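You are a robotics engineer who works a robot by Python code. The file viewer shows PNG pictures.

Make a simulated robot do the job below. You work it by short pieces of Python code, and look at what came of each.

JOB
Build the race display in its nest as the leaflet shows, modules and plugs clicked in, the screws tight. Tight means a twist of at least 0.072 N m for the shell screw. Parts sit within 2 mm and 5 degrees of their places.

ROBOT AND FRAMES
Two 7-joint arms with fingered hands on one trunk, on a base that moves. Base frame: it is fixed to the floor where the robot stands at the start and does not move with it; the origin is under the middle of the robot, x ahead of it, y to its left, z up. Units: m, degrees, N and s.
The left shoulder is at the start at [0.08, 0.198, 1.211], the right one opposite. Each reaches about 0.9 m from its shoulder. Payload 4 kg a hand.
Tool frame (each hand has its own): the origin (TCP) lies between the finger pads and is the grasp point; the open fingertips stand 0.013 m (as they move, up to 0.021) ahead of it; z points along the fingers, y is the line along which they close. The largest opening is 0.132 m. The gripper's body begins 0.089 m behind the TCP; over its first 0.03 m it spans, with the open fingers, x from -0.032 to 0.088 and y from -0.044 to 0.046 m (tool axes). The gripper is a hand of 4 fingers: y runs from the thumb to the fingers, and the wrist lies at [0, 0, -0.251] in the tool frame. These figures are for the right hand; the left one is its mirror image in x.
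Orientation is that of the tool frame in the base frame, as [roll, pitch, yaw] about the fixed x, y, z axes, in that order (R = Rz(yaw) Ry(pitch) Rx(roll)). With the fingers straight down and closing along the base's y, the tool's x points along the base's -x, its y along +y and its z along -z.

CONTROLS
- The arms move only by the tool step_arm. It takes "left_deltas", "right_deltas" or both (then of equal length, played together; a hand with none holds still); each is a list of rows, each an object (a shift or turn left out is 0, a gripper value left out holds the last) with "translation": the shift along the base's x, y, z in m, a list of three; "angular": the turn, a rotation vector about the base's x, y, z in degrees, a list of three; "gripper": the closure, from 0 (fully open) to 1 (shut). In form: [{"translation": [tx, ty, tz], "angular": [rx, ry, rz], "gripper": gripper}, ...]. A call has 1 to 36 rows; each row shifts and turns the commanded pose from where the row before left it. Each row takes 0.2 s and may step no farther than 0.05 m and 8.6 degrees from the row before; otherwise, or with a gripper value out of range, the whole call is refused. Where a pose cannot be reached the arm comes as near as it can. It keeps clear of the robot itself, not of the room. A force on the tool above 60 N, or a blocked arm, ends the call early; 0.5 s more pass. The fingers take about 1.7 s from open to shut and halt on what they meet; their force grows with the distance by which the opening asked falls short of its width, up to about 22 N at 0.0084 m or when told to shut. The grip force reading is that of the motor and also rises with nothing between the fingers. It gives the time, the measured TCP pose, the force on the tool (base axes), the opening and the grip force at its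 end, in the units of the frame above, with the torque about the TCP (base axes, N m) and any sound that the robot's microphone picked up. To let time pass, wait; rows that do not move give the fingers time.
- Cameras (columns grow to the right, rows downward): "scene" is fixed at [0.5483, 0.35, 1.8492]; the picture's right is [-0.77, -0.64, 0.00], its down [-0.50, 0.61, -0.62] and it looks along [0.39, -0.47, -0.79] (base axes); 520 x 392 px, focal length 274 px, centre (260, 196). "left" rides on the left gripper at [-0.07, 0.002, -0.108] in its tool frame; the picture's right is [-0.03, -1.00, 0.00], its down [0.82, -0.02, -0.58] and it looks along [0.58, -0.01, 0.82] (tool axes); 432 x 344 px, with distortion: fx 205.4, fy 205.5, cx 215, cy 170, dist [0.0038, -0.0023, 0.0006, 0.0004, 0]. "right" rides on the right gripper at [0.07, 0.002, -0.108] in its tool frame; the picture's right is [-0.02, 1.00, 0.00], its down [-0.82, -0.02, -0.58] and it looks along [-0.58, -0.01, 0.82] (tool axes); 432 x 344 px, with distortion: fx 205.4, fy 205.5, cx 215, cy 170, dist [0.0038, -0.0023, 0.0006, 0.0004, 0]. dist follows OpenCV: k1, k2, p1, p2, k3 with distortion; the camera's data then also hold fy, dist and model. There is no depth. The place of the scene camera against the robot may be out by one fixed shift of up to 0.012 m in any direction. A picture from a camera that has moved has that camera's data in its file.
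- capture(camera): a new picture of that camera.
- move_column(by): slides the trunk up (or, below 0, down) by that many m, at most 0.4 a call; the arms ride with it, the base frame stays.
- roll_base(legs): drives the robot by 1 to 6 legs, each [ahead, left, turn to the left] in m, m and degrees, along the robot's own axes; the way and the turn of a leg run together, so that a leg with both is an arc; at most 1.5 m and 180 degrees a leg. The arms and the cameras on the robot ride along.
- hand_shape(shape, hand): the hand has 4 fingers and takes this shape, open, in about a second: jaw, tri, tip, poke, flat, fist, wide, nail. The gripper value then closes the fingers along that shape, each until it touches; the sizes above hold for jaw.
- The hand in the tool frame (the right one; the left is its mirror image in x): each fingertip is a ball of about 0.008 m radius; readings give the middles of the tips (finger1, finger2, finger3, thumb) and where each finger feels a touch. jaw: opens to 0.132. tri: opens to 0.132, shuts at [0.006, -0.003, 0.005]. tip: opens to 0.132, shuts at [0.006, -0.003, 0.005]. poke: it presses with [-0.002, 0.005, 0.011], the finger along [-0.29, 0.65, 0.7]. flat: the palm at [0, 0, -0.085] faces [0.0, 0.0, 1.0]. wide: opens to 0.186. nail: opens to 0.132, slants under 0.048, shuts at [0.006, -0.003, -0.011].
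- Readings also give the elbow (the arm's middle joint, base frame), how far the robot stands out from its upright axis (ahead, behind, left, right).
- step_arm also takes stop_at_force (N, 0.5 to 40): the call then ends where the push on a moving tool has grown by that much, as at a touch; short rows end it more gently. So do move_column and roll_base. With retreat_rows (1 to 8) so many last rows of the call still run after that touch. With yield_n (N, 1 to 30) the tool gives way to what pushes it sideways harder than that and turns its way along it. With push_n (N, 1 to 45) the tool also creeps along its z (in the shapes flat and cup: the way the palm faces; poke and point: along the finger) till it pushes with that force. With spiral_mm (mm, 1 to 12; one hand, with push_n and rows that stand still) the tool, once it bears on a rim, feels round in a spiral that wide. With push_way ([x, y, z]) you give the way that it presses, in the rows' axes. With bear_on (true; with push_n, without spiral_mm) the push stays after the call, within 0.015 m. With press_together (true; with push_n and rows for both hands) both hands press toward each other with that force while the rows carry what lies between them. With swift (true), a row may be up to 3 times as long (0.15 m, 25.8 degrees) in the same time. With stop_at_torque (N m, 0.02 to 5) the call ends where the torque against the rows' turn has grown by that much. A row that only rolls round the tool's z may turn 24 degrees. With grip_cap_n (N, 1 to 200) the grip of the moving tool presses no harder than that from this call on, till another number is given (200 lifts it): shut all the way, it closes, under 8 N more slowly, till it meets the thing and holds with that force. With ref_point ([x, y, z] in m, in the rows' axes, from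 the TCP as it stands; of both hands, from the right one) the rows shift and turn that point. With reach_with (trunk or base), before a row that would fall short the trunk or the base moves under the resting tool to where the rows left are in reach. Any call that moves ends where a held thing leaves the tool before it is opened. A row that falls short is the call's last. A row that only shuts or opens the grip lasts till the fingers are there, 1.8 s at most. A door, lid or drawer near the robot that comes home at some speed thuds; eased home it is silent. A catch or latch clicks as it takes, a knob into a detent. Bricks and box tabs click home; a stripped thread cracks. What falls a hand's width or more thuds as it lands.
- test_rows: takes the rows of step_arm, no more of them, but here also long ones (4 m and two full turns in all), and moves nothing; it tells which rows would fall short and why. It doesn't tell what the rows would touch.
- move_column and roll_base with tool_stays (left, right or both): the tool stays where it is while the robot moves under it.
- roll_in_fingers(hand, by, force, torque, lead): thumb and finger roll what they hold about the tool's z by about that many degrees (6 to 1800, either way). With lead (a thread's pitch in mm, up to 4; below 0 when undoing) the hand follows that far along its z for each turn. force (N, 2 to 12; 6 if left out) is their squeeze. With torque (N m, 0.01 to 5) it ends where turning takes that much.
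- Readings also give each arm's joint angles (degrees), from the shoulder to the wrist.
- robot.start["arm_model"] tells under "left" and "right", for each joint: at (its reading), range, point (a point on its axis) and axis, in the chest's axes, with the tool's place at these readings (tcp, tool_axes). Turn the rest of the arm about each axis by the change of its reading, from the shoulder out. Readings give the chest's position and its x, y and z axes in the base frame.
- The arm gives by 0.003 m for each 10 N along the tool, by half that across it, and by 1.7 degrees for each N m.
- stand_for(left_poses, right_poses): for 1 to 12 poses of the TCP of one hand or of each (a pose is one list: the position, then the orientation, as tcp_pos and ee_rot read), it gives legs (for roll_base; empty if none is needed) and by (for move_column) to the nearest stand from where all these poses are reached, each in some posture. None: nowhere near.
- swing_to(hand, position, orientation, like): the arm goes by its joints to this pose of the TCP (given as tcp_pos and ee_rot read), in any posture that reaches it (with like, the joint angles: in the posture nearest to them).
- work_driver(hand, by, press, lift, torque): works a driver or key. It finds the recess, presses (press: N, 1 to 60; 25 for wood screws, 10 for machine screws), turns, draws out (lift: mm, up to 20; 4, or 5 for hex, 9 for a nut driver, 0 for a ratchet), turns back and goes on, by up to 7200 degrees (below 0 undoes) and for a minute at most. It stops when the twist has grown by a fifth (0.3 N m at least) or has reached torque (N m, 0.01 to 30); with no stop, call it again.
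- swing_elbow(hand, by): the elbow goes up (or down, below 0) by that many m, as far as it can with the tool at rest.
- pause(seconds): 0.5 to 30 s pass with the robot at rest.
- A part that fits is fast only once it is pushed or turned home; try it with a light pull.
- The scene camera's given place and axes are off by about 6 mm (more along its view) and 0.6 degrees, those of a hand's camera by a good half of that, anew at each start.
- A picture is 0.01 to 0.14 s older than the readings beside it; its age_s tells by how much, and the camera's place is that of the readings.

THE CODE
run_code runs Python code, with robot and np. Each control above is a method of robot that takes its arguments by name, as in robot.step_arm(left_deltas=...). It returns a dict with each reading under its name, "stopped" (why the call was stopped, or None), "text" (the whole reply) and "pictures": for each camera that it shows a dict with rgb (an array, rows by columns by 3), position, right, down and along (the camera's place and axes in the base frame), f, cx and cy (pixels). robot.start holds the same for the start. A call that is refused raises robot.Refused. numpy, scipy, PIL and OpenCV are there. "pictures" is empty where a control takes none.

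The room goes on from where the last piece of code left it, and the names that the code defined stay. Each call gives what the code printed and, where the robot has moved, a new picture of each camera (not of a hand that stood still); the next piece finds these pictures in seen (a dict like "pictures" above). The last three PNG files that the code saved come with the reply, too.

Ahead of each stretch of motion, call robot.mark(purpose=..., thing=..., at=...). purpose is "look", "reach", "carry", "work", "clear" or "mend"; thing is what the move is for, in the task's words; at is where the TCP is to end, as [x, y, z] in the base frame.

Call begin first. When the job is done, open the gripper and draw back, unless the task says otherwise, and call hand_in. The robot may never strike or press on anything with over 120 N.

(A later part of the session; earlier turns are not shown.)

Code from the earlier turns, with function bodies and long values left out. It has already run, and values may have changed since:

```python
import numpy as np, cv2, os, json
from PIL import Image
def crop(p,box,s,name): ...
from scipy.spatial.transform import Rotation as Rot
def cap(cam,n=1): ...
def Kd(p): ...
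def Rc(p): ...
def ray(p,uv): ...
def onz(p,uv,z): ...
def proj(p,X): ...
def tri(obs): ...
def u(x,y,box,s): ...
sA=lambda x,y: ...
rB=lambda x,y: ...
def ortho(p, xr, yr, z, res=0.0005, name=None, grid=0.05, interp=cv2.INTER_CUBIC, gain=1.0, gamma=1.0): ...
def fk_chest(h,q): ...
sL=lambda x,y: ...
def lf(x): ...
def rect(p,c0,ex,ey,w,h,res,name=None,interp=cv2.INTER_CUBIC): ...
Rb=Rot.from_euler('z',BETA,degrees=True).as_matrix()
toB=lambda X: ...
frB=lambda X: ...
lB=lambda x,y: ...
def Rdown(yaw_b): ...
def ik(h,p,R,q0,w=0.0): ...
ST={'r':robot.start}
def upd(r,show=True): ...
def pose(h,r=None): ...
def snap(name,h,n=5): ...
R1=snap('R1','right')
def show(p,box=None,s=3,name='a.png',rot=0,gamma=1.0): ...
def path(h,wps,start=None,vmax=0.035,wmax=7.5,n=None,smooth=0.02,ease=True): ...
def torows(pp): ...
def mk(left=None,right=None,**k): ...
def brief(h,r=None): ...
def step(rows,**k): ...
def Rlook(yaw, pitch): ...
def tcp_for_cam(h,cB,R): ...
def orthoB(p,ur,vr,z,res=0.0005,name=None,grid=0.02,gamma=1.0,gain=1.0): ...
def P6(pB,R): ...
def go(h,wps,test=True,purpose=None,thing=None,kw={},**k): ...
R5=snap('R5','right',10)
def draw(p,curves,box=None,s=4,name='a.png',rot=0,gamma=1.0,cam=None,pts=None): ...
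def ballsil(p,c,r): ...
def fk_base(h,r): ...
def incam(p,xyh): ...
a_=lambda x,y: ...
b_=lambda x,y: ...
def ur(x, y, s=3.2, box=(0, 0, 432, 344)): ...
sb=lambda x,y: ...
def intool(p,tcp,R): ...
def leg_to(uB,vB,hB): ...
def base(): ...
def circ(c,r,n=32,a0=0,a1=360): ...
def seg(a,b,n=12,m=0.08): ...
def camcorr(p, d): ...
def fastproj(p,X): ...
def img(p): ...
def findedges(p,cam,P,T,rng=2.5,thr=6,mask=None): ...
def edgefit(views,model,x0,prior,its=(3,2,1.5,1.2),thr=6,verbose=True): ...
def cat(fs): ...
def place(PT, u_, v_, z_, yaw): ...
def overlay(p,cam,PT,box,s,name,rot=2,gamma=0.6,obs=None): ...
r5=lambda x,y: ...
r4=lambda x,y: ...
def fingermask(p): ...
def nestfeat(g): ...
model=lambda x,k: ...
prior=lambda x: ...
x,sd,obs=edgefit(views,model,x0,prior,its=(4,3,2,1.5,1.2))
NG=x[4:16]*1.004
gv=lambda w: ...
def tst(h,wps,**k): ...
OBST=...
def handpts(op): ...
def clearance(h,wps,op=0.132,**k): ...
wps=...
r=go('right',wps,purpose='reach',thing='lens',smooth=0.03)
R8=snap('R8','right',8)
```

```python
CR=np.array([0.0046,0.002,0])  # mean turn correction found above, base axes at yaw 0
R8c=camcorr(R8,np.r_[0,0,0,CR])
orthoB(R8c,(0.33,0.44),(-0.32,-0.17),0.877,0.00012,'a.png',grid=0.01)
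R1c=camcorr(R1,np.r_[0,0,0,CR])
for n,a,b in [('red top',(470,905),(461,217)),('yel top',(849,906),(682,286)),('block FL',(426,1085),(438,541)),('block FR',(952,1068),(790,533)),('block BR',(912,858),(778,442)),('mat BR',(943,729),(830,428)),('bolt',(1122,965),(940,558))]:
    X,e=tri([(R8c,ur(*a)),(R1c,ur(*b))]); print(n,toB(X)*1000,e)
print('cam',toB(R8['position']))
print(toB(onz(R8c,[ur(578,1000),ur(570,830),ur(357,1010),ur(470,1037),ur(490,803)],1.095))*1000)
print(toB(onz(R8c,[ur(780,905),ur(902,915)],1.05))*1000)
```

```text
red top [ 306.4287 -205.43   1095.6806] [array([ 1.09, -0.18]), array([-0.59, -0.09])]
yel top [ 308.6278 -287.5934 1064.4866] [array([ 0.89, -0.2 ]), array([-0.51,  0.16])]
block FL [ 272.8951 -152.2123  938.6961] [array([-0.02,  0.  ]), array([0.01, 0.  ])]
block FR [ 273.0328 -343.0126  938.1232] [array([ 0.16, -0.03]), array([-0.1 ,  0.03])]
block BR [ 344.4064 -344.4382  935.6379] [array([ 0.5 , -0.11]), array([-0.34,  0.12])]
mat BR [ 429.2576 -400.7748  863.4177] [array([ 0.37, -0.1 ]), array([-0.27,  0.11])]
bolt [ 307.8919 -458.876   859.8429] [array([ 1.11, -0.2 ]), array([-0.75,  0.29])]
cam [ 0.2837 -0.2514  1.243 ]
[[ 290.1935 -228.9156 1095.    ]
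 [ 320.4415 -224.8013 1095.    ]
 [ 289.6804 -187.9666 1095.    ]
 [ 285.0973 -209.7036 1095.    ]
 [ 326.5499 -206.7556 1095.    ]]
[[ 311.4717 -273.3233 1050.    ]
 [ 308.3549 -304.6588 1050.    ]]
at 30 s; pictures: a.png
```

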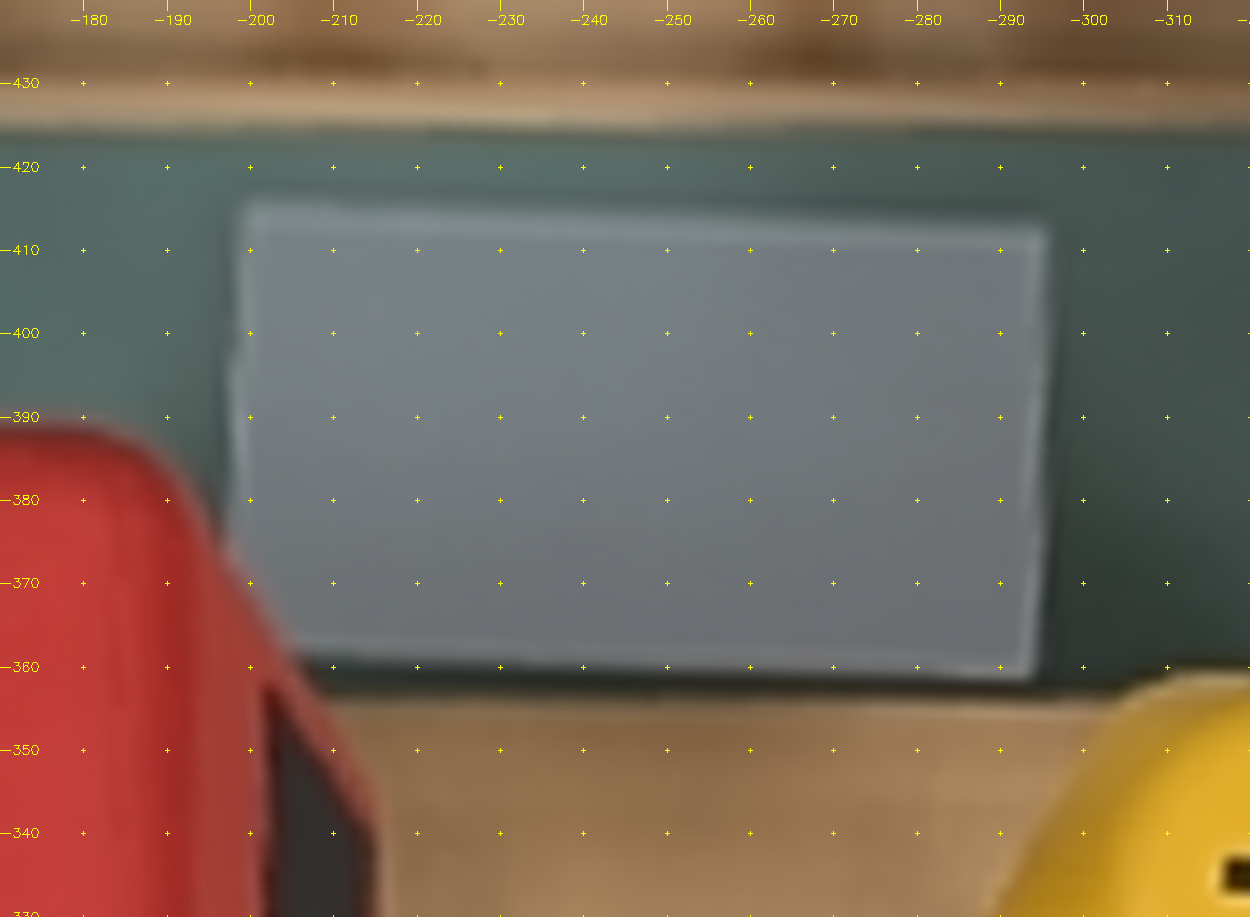

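```python
R5['tips']=np.array(robot.start['right_fingertips']); R8['tips']=np.array(ST['r']['right_fingertips'])
MT=np.array([[-0.0256,0.9997,0.0006],[-0.8161,-0.0203,-0.5776],[-0.5772,-0.0152,0.8164]]); MT=Rc(dict(right=MT[0],down=MT[1],along=MT[2]))
def toolcam(d):
    q=dict(R5); q['position']=np.array([0.07,0.002,-0.108]); q['right'],q['down'],q['along']=MT
    return camcorr(q,np.array(d)*1e-3)
def tiparc(cam,c,r,a0,a1,n=16):
    d=c-cam['position'];D=np.linalg.norm(d);d=d/D
    a=np.cross(Rc(cam)[1],d);a/=np.linalg.norm(a);b=np.cross(a,d); t=np.radians(np.linspace(a0,a1,n))  # a: picture right, b: picture up
    rr=r*np.sqrt(1-r*r/D/D); return c-d*r*r/D+rr*(np.outer(np.cos(t),a)+np.outer(np.sin(t),b)),np.outer(-np.sin(t),a)+np.outer(np.cos(t),b)
def ideal(p,y): return np.array([[0.018,y,0.005],[-0.018,y,0.005],[-0.018,-y,0.005],[0.018,-y,0.005]])
TP=[ideal(R5,0.074),ideal(R8,0.0641)+[0,0,0.0004]]
def tipmodel(x,k):
    cam=toolcam(x[:6]); return cat([tiparc(cam,c+np.array([0,np.sign(c[1])*x[7],x[8]])*1e-3,x[6]*1e-3,*((75,195) if c[1]>0 else (-15,105))) for c in TP[k]])
pv=[dict(R5,mask=None),dict(R8,mask=None)]
views=[(p,lambda x:toolcam(x[:6])) for p in pv]
for sig in (0.01,1.5):
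  x,sd,obs=edgefit(views,tipmodel,[1,2,-1,0,0,0,8,0,0],lambda x:np.r_[x[:3]/5,(x[3:6]-[-4.8,1,0])/[2,2,4],(x[6]-8)/1,x[7]/sig,x[8]/sig],its=(4,3,2,1.5))
  print(x,sd)
a=[overlay(pv[k],toolcam(x[:6]),tipmodel(x,k),b,7,None,0,0.55,obs[k]) for k in(0,1) for b in((50,105,150,205),(285,105,385,205))]
Image.fromarray(np.concatenate([np.concatenate(a[:2],1),np.concatenate(a[2:],1)],0)).save('a.png')
```

```text
view 0 n 64 / 64 med px 0.36
view 1 n 63 / 64 med px 0.31
[-1.1065  0.0069  1.2963 -5.4315  2.4783  1.733   8.0958 -0.0006 -0.    ] [0.2335 0.3331 0.4127 1.8196 1.8865 1.323  0.1681 0.01   0.01  ]
view 0 n 64 / 64 med px 0.20
view 1 n 64 / 64 med px 0.48
[-1.9903  0.0848  2.2344 -5.5882  1.9574  3.2405  7.6669 -1.1856 -0.2011] [0.309  0.3284 1.5099 1.7932 1.9177 1.269  0.2023 0.3161 1.4373]
at 30 s; pictures: a.png
```

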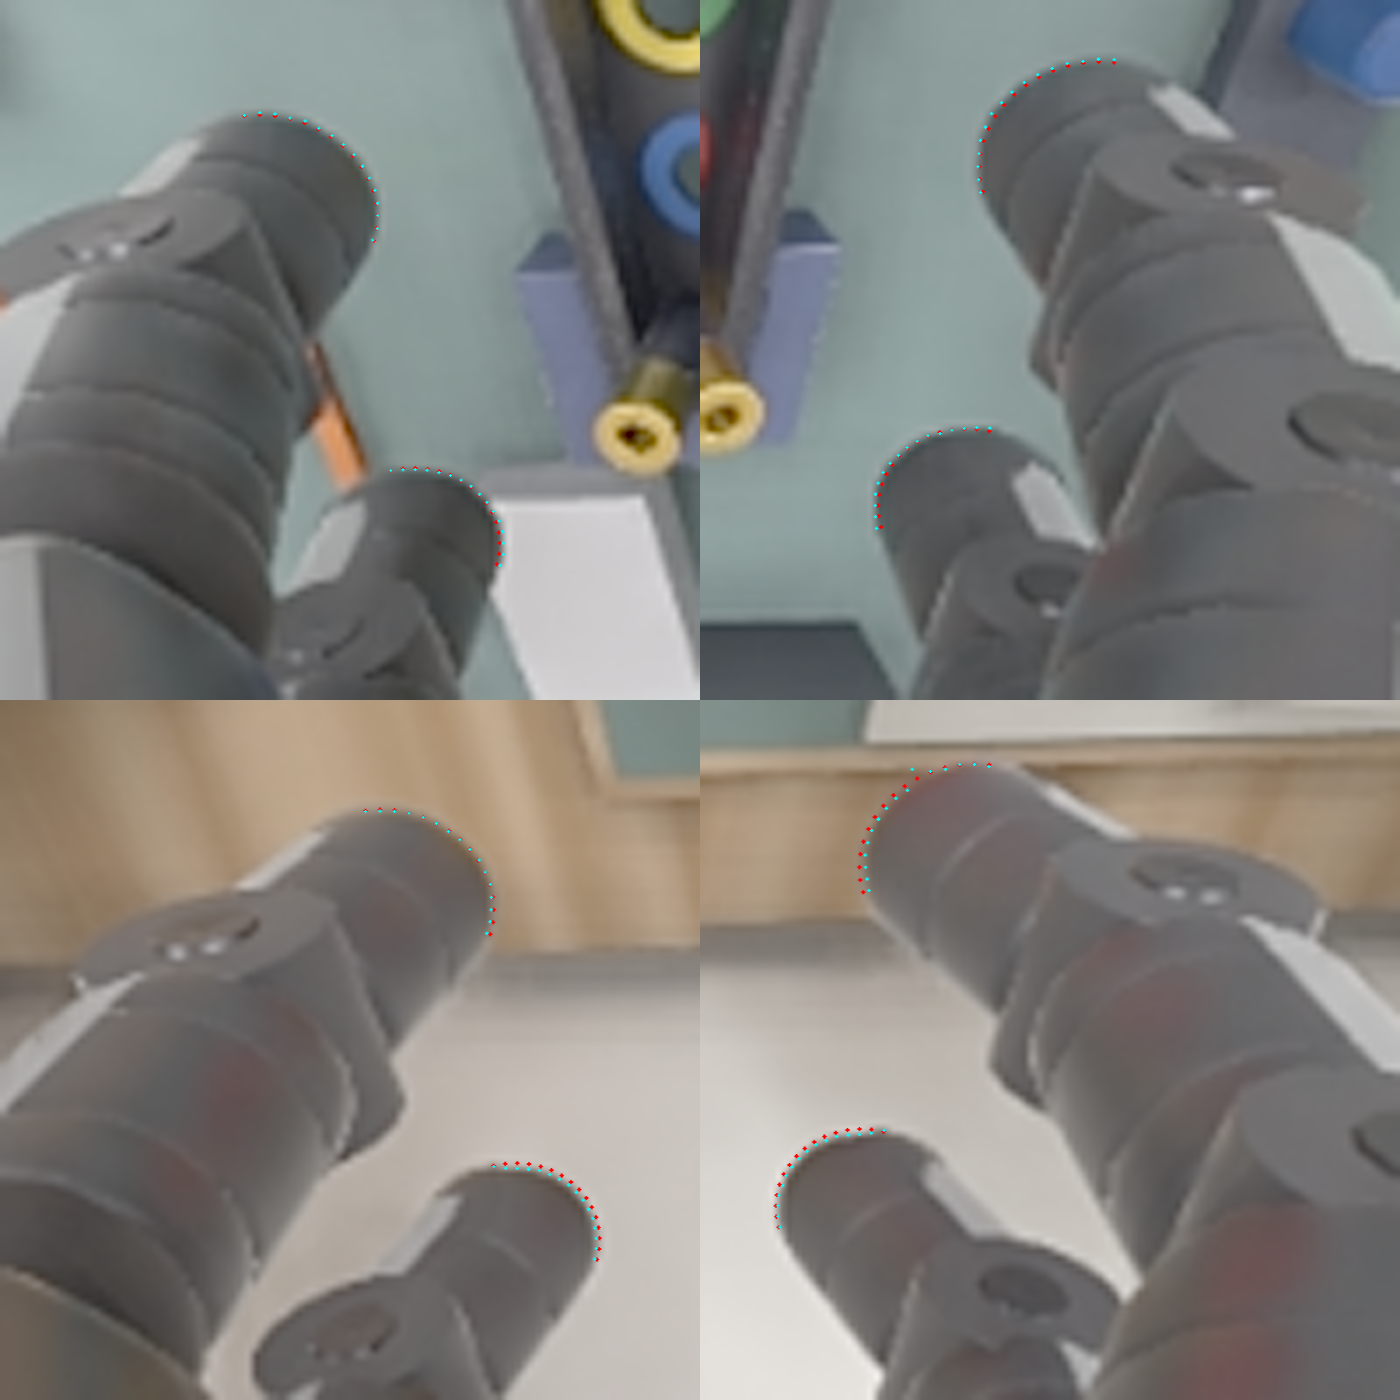

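```python
MOUNT=np.array([-1.1,0.0,1.3,-5.0,2.3,1.5]); GIVEN=np.array([0.0695,0.001,-0.1083])
def toolpose(p):
    Rg=Rc(p).T@MT; tg=p['position']-Rg@GIVEN
    if 'tcp' in p:
        Rm=Rot.from_matrix([Rg,p['R']]).mean().as_matrix(); return (tg+p['tcp'])/2,Rm
    return tg,Rg
def camat(p,t,R):
    c=toolcam(MOUNT); q=dict(p); q['position']=t+R@c['position']; q['right'],q['down'],q['along']=Rc(c)@R.T; return q
def fix(p): return camat(p,*toolpose(p))
wps=[(frB([0.385,-0.2475,1.11]),Rdown(0)),(frB([0.387,-0.2475,1.02]),Rdown(0))]
print(clearance('right',wps,0.111))
r=go('right',wps,purpose='reach',thing='lens'); base()
R9=snap('R9','right',8); S5=snap('S5','scene',4)
show(R9,None,3.2,'a.png',2,gamma=0.7)
orthoB(fix(R9),(0.33,0.44),(-0.32,-0.17),0.877,0.00012,'b.png',grid=0.01); print(toB(fix(R9)['position']))
show(S5,(180,90,330,220),8,'c.png')
```

```text
{'red': 21, 'yellow': 45, 'block': 69, 'wall': 41, 'rack': 127}
right B [ 0.3864 -0.2489  1.0199] yaw,tx,ty [-0.1  0.2  0.2] F [0.7, 0.6, -0.9] T [0.0, 0.01, 0.0] open 0.1114 grip 0.2 q [61.7, 48.5, 30.9, 24.7, 48.2, -131.5, -38.7]
  > right joints allow a turn about the tool's z of: [220.0, -140.0]
base B [-0.4303 -0.2702] head 64.8 R shoulder [-0.2153 -0.2875  1.3397]
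[ 0.3183 -0.2469  1.1268]
at 31 s; pictures: scene, right, a.png, b.png, c.png
```

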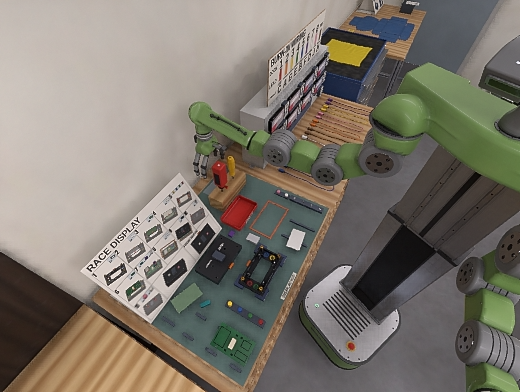

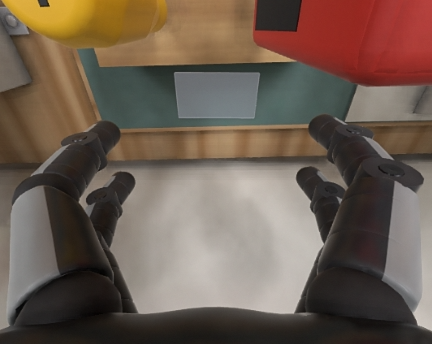

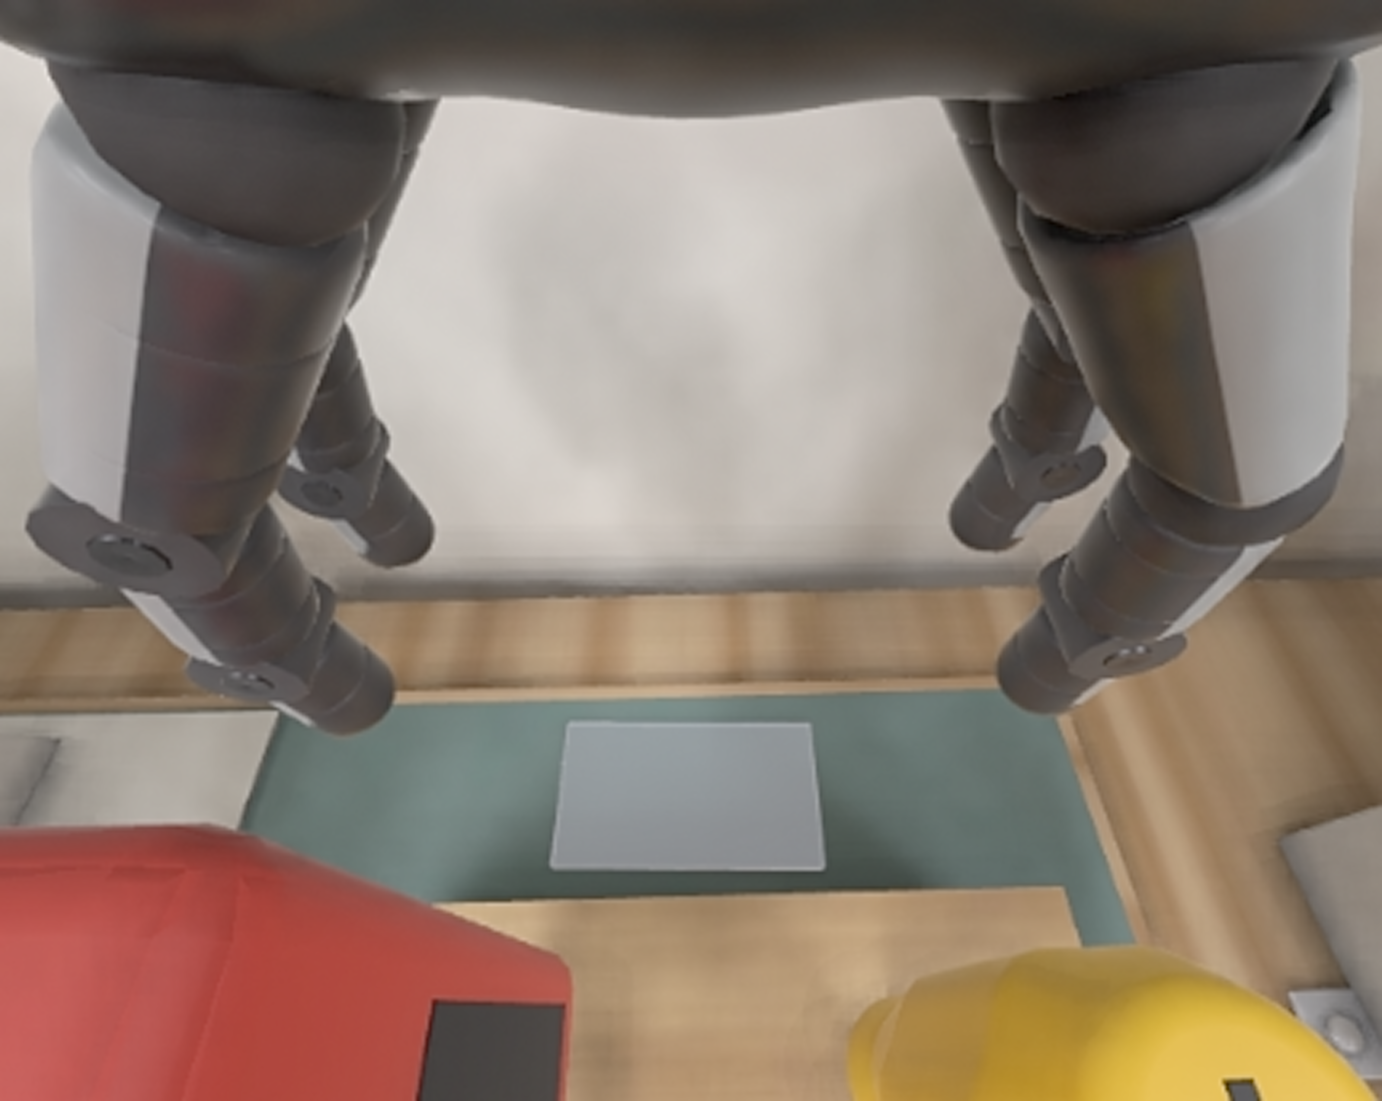

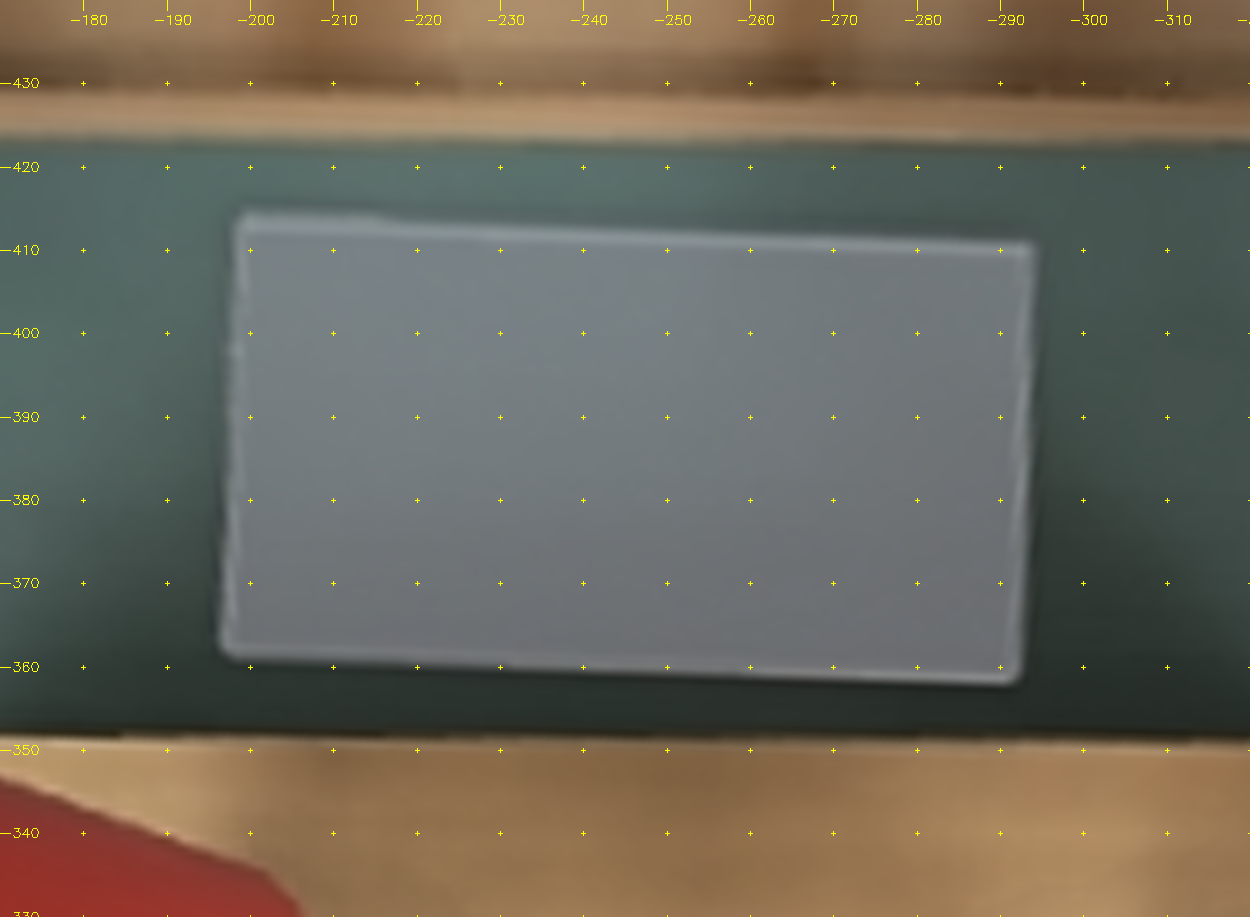

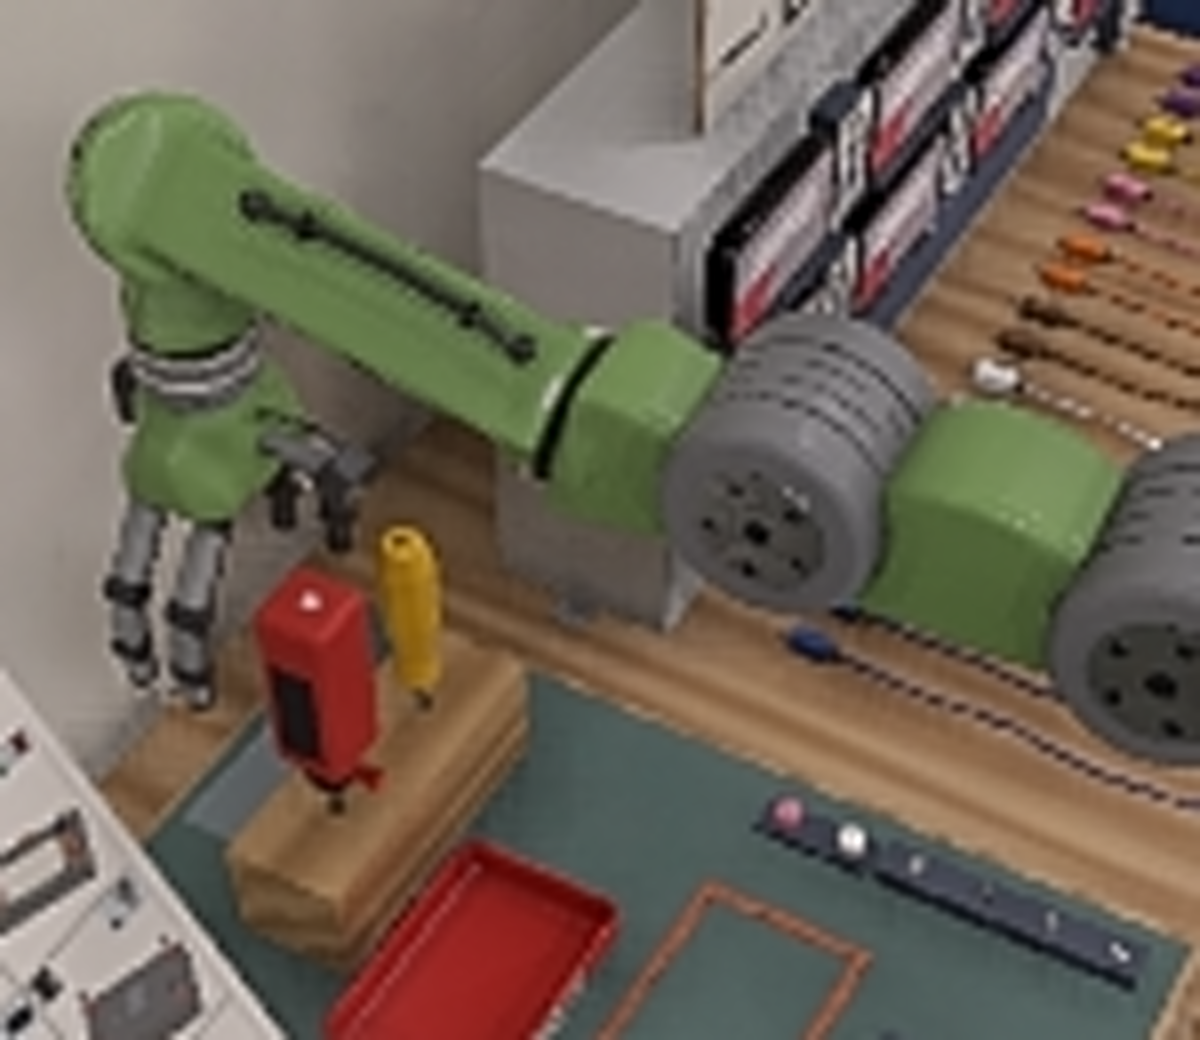

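```python
wps=[(frB([0.386,-0.2468,0.898]),Rdown(-1))]
r=go('right',wps,purpose='reach',thing='lens',kw=dict(stop_at_force=4)); base()
pts=fk_base('right',r)[2]; print(toB(pts))
R10=snap('R10','right',8); S6=snap('S6','scene',4)
show(R10,None,3.2,'a.png',2,gamma=0.7)
orthoB(fix(R10),(0.33,0.44),(-0.32,-0.17),0.876,0.00012,'b.png',grid=0.01); print(toB(fix(R10)['position']))
show(S6,(180,110,330,220),8,'c.png')
```

```text
right B [ 0.3851 -0.2442  0.8982] yaw,tx,ty [-1.  -0.2  0.1] F [0.3, 0.5, -0.6] T [0.02, -0.03, 0.01] open 0.1114 grip 0.1 q [61.2, 50.4, 13.0, 26.0, 34.7, -108.5, -50.5]
  > right joints allow a turn about the tool's z of: [220.0, -120.0]
base B [-0.4303 -0.2702] head 64.8 R shoulder [-0.2152 -0.2874  1.3398]
[[-0.2152 -0.2875  1.4403]
 [-0.2153 -0.2874  1.3402]
 [-0.0862 -0.2789  1.2331]
 [ 0.0797 -0.268   1.1901]
 [ 0.1768 -0.2617  1.153 ]
 [ 0.3838 -0.2482  1.1507]
 [ 0.3839 -0.2483  1.0807]]
[ 0.3161 -0.2406  1.005 ]
at 37 s; pictures: scene, right, a.png, b.png, c.png
```

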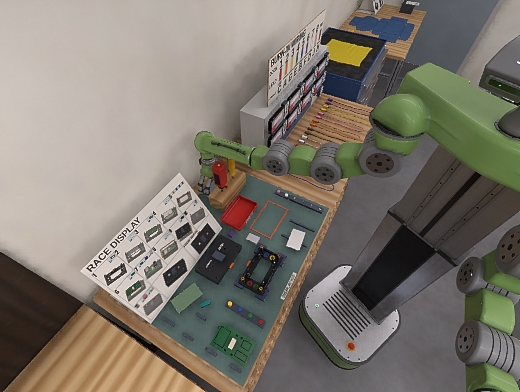

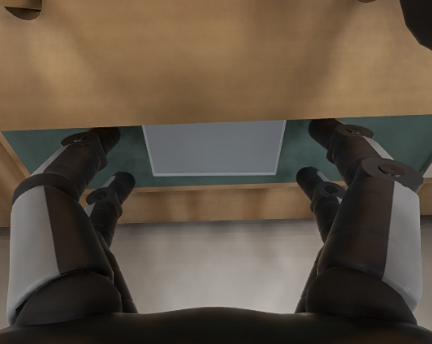

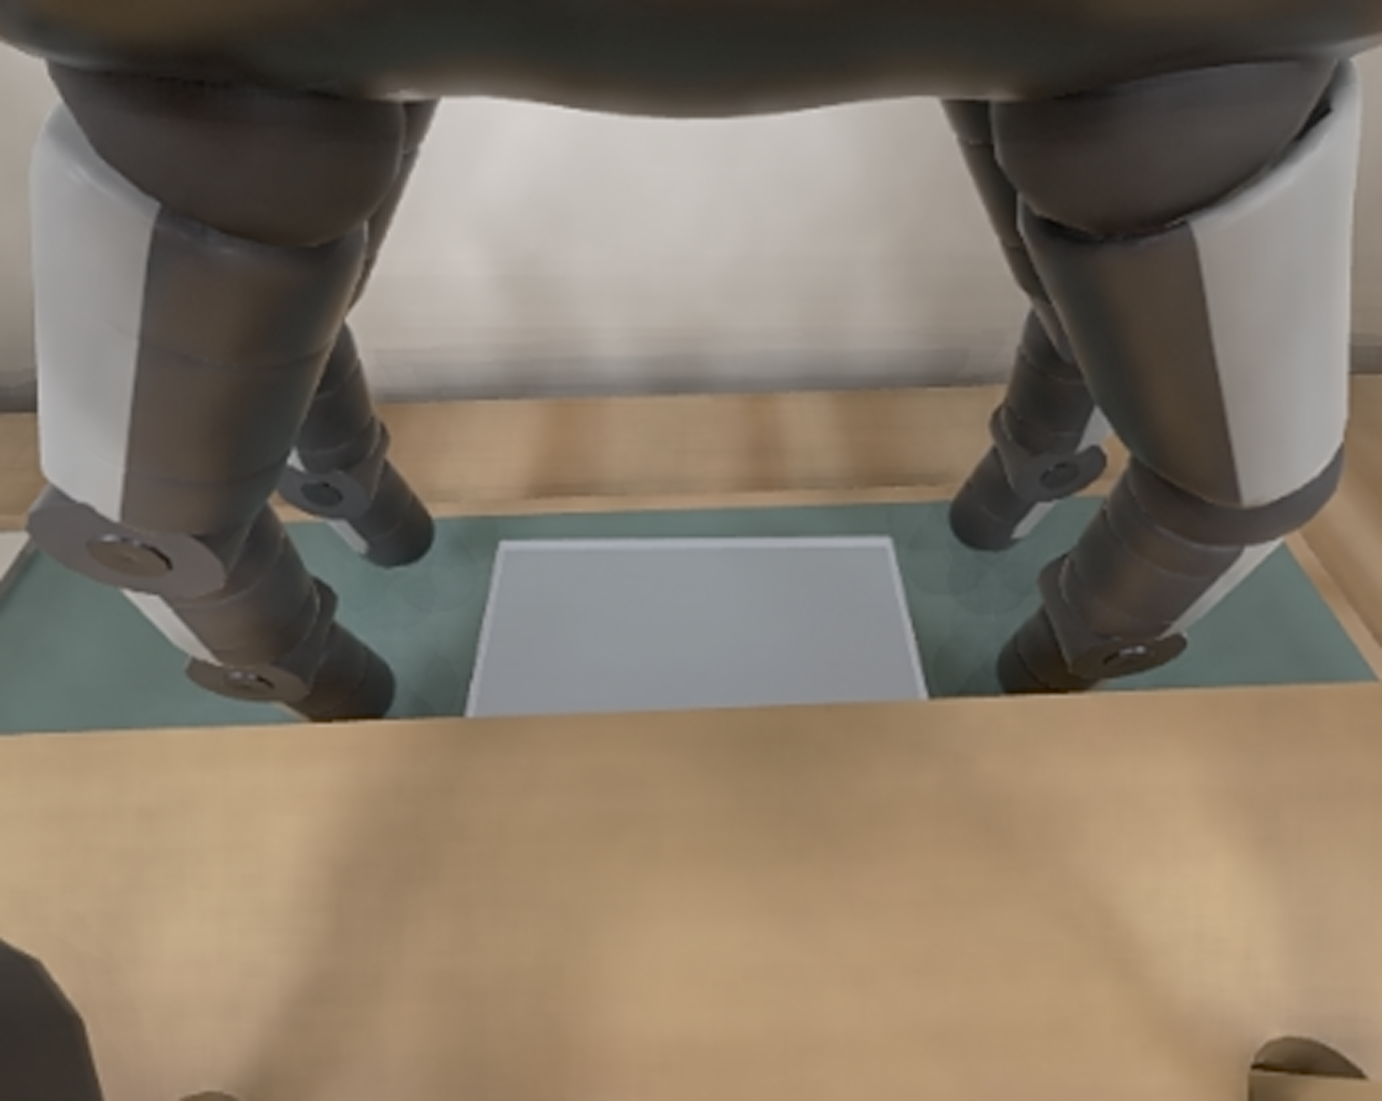

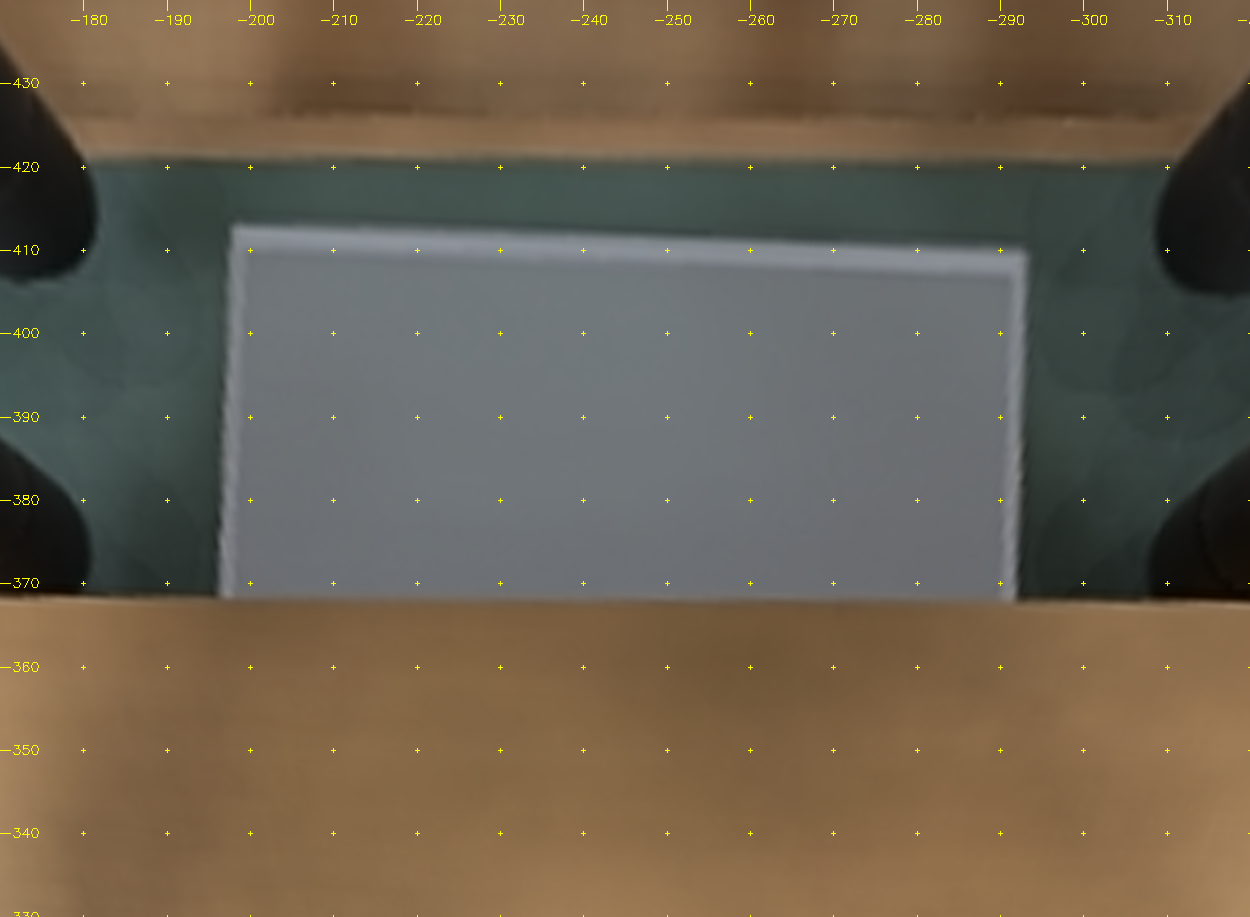

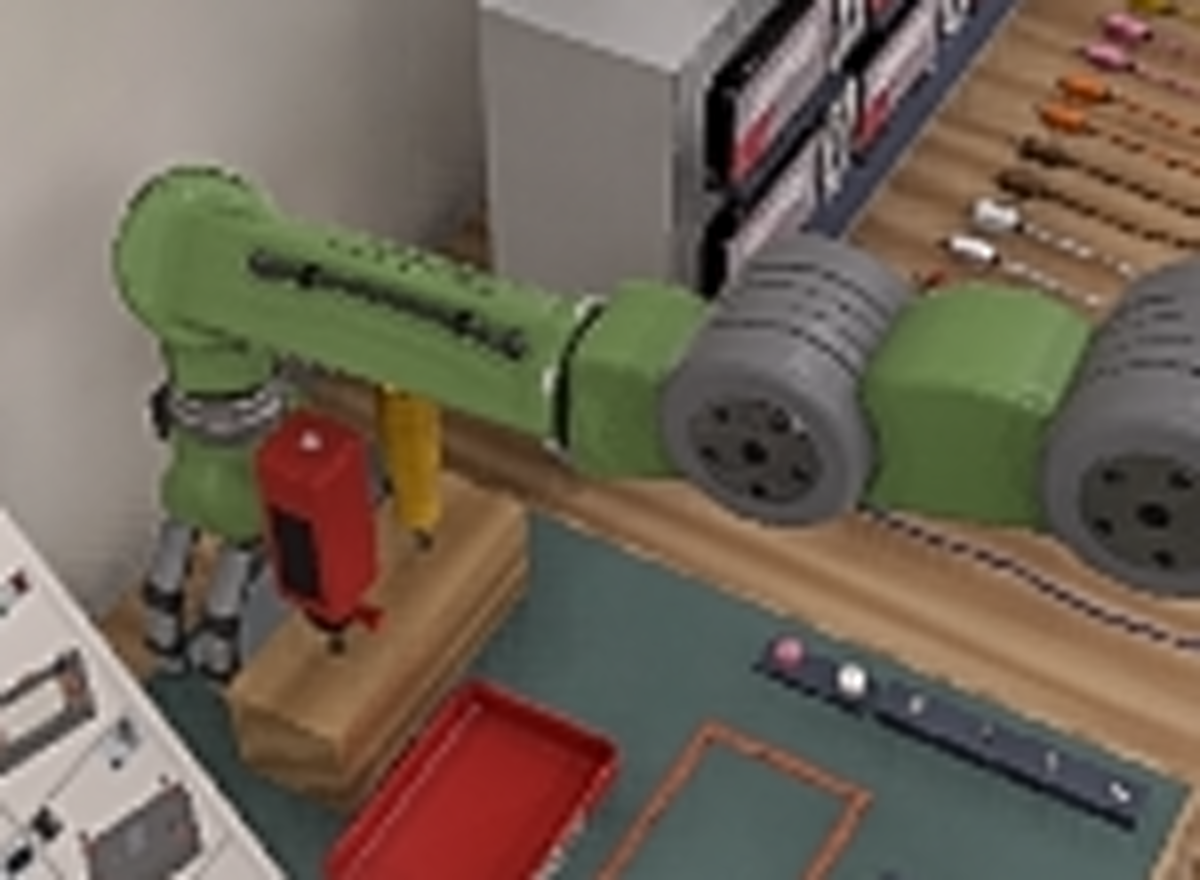

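```python
def R_(n=1,t=(0,0,0),g=None,a=(0,0,0)):
    d={'translation':[float(x) for x in Rb@np.array(t,float)],'angular':[float(x) for x in Rb@np.array(a,float)]}
    if g is not None: d['gripper']=float(g)
    return [dict(d) for _ in range(n)]
def st(rows,h='right',**k):
    r=step({h+'_deltas':rows},**k); print('  tips',r[h+'_fingertips']); return r
robot.mark(purpose='reach',thing='lens',at=[float(x) for x in frB([0.385,-0.245,0.885])])
r=st(R_(2,(0,-0.0003,-0.0045),a=(0,0,-0.25))+R_(6),push_n=3)
r=st(R_(1,g=1.0)+R_(3),push_n=3,grip_cap_n=6)
R11=snap('R11','right',6); show(R11,(60,100,380,240),4.5,'a.png',2,gamma=0.6)
```

```text
right B [ 0.3858 -0.2461  0.8819] yaw,tx,ty [-1.5 -0.   0. ] F [-0.5, -0.5, 3.4] T [0.1, 0.05, 0.07] open 0.1113 grip 0.1 q [61.3, 53.5, 8.3, 24.1, 32.6, -103.7, -52.5]
  > left_mean force: [-0.11, 0.02, 0.18]
  > right_mean force: [-0.19, -0.39, 0.94]
  > right_touch: [[0.0175, 0.0686, 0.0134], [-0.0184, 0.0687, 0.0133], [-0.0188, -0.0691, 0.0132], -]
  > right joints allow a turn about the tool's z of: [230.0, -120.0]
  tips [[0.018, 0.0648, 0.0052], [-0.0176, 0.0641, 0.0053], [-0.0182, -0.064, 0.005], [0.0186, -0.0636, 0.005]]
right B [ 0.3863 -0.2444  0.8828] yaw,tx,ty [-1.6 -0.   0. ] F [-0.3, 1.5, 3.5] T [0.04, 0.02, 0.01] open 0.0918 grip 0.6 q [61.3, 53.4, 8.6, 24.2, 32.6, -103.9, -52.3]
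  > left_mean force: [0.14, -0.16, -0.08]
  > right_mean force: [-0.19, 0.64, 3.58]
  > right_touch: [[0.018, 0.0533, 0.0128], [-0.0178, 0.0503, 0.0125], [-0.0186, -0.0519, 0.0113], [0.0179, -0.0488, 0.01]]
  > right joints allow a turn about the tool's z of: [230.0, -120.0]
  tips [[0.0175, 0.0543, 0.0051], [-0.018, 0.0532, 0.005], [-0.0182, -0.0539, 0.0053], [0.0179, -0.0537, 0.005]]
at 40 s; pictures: scene, right, a.png
```

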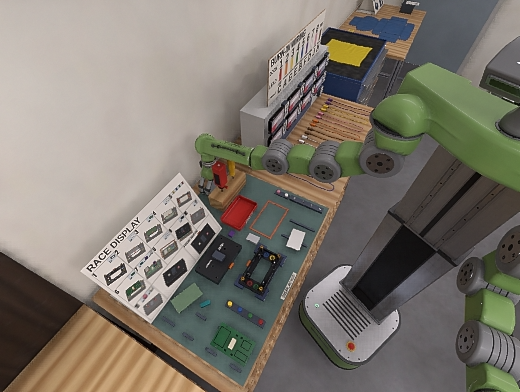

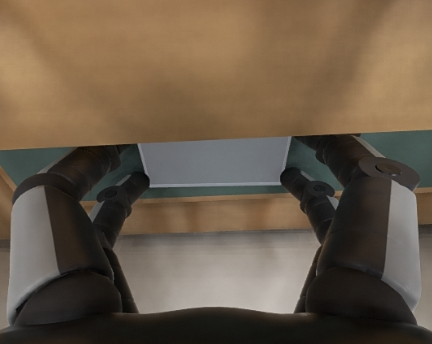

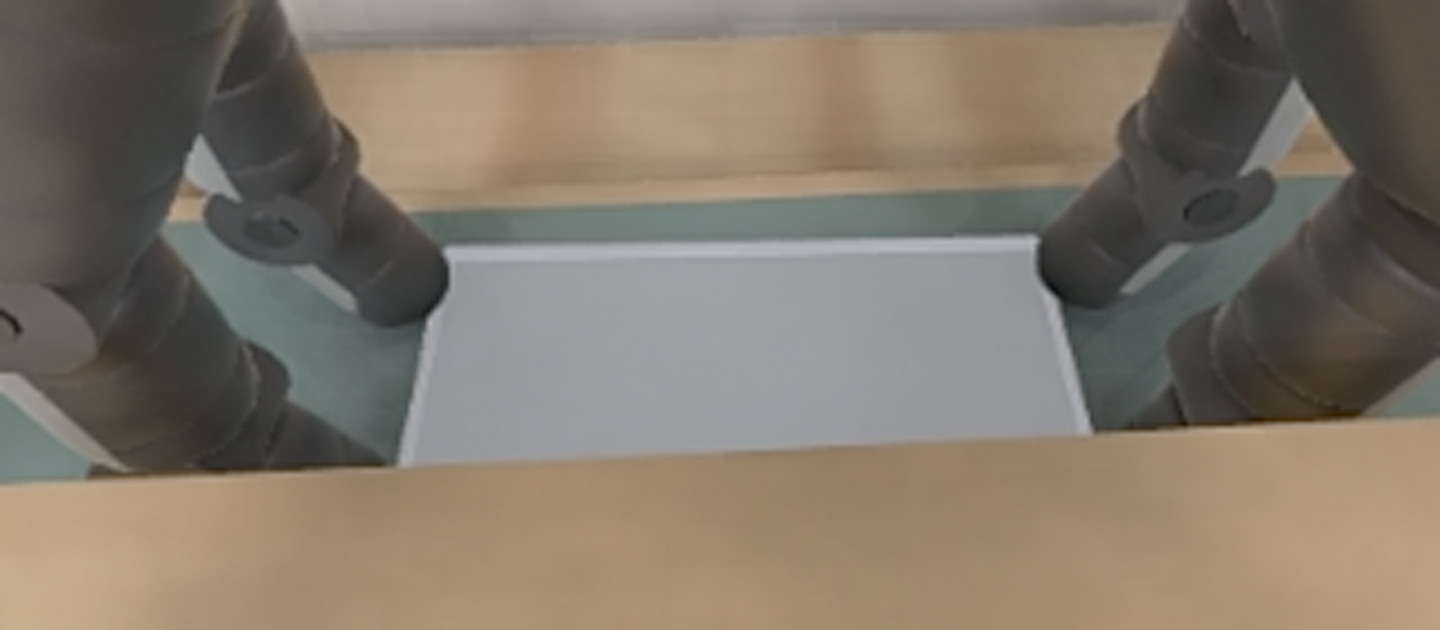

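```python
r=st(R_(4),push_n=3)
```

```text
right B [ 0.3855 -0.2445  0.8862] yaw,tx,ty [-1.6 -0.  -0.1] F [1.9, 1.9, 4.7] T [0.02, -0.02, -0.06] open 0.0774 grip 5.8 q [61.2, 53.1, 9.1, 24.4, 32.9, -104.4, -52.0]
  > left_mean force: [0.05, 0.09, 0.02]
  > right_mean force: [0.25, 1.13, 5.54]
  > right_touch: [[0.02, 0.0469, 0.0126], [-0.0162, 0.0477, 0.0144], [-0.0204, -0.0496, 0.0134], [0.0182, -0.0496, 0.013]]
  > right joints allow a turn about the tool's z of: [230.0, -120.0]
  tips [[0.0175, 0.0468, 0.0055], [-0.0179, 0.046, 0.0056], [-0.0182, -0.0486, 0.0051], [0.0179, -0.0455, 0.0047]]
at 41 s; pictures: scene, right
```

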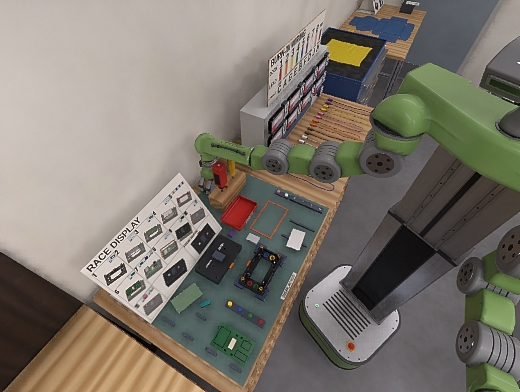

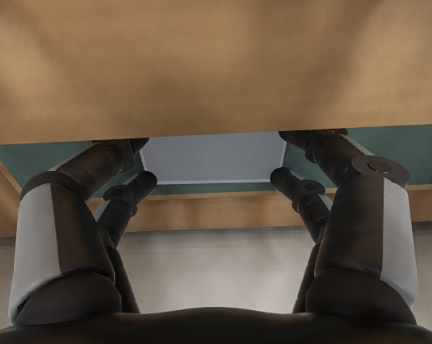

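```python
R12=snap('R12','right',6)
robot.mark(purpose='carry',thing='lens',at=[float(x) for x in frB([0.3855,-0.2455,0.90])])
r=st(R_(3,(0,-0.0002,0.004))+R_(1))
R13=snap('R13','right',6)
a=draw(R12,[],(60,100,380,240),4.5,None,2,0.6); b=draw(R13,[],(60,100,380,240),4.5,None,2,0.6)
Image.fromarray(np.r_[a,b]).save('a.png')
```

```text
right B [ 0.3846 -0.2469  0.8948] yaw,tx,ty [-1.6 -0.1 -0.1] F [-0.6, 0.5, -1.6] T [0.0, 0.0, 0.0] open 0.0747 grip 6.0 q [61.3, 49.9, 13.2, 26.0, 34.5, -108.0, -50.4]
  > right_touch: [[0.0174, 0.0454, 0.0138], [-0.0178, 0.0448, 0.0143], [-0.0181, -0.0519, 0.014], [0.0153, -0.0482, 0.0123]]
  > right joints allow a turn about the tool's z of: [220.0, -120.0]
  tips [[0.0179, 0.0443, 0.0066], [-0.0176, 0.0439, 0.0061], [-0.0181, -0.05, 0.0062], [0.0177, -0.0426, 0.005]]
at 42 s; pictures: scene, right, a.png
```

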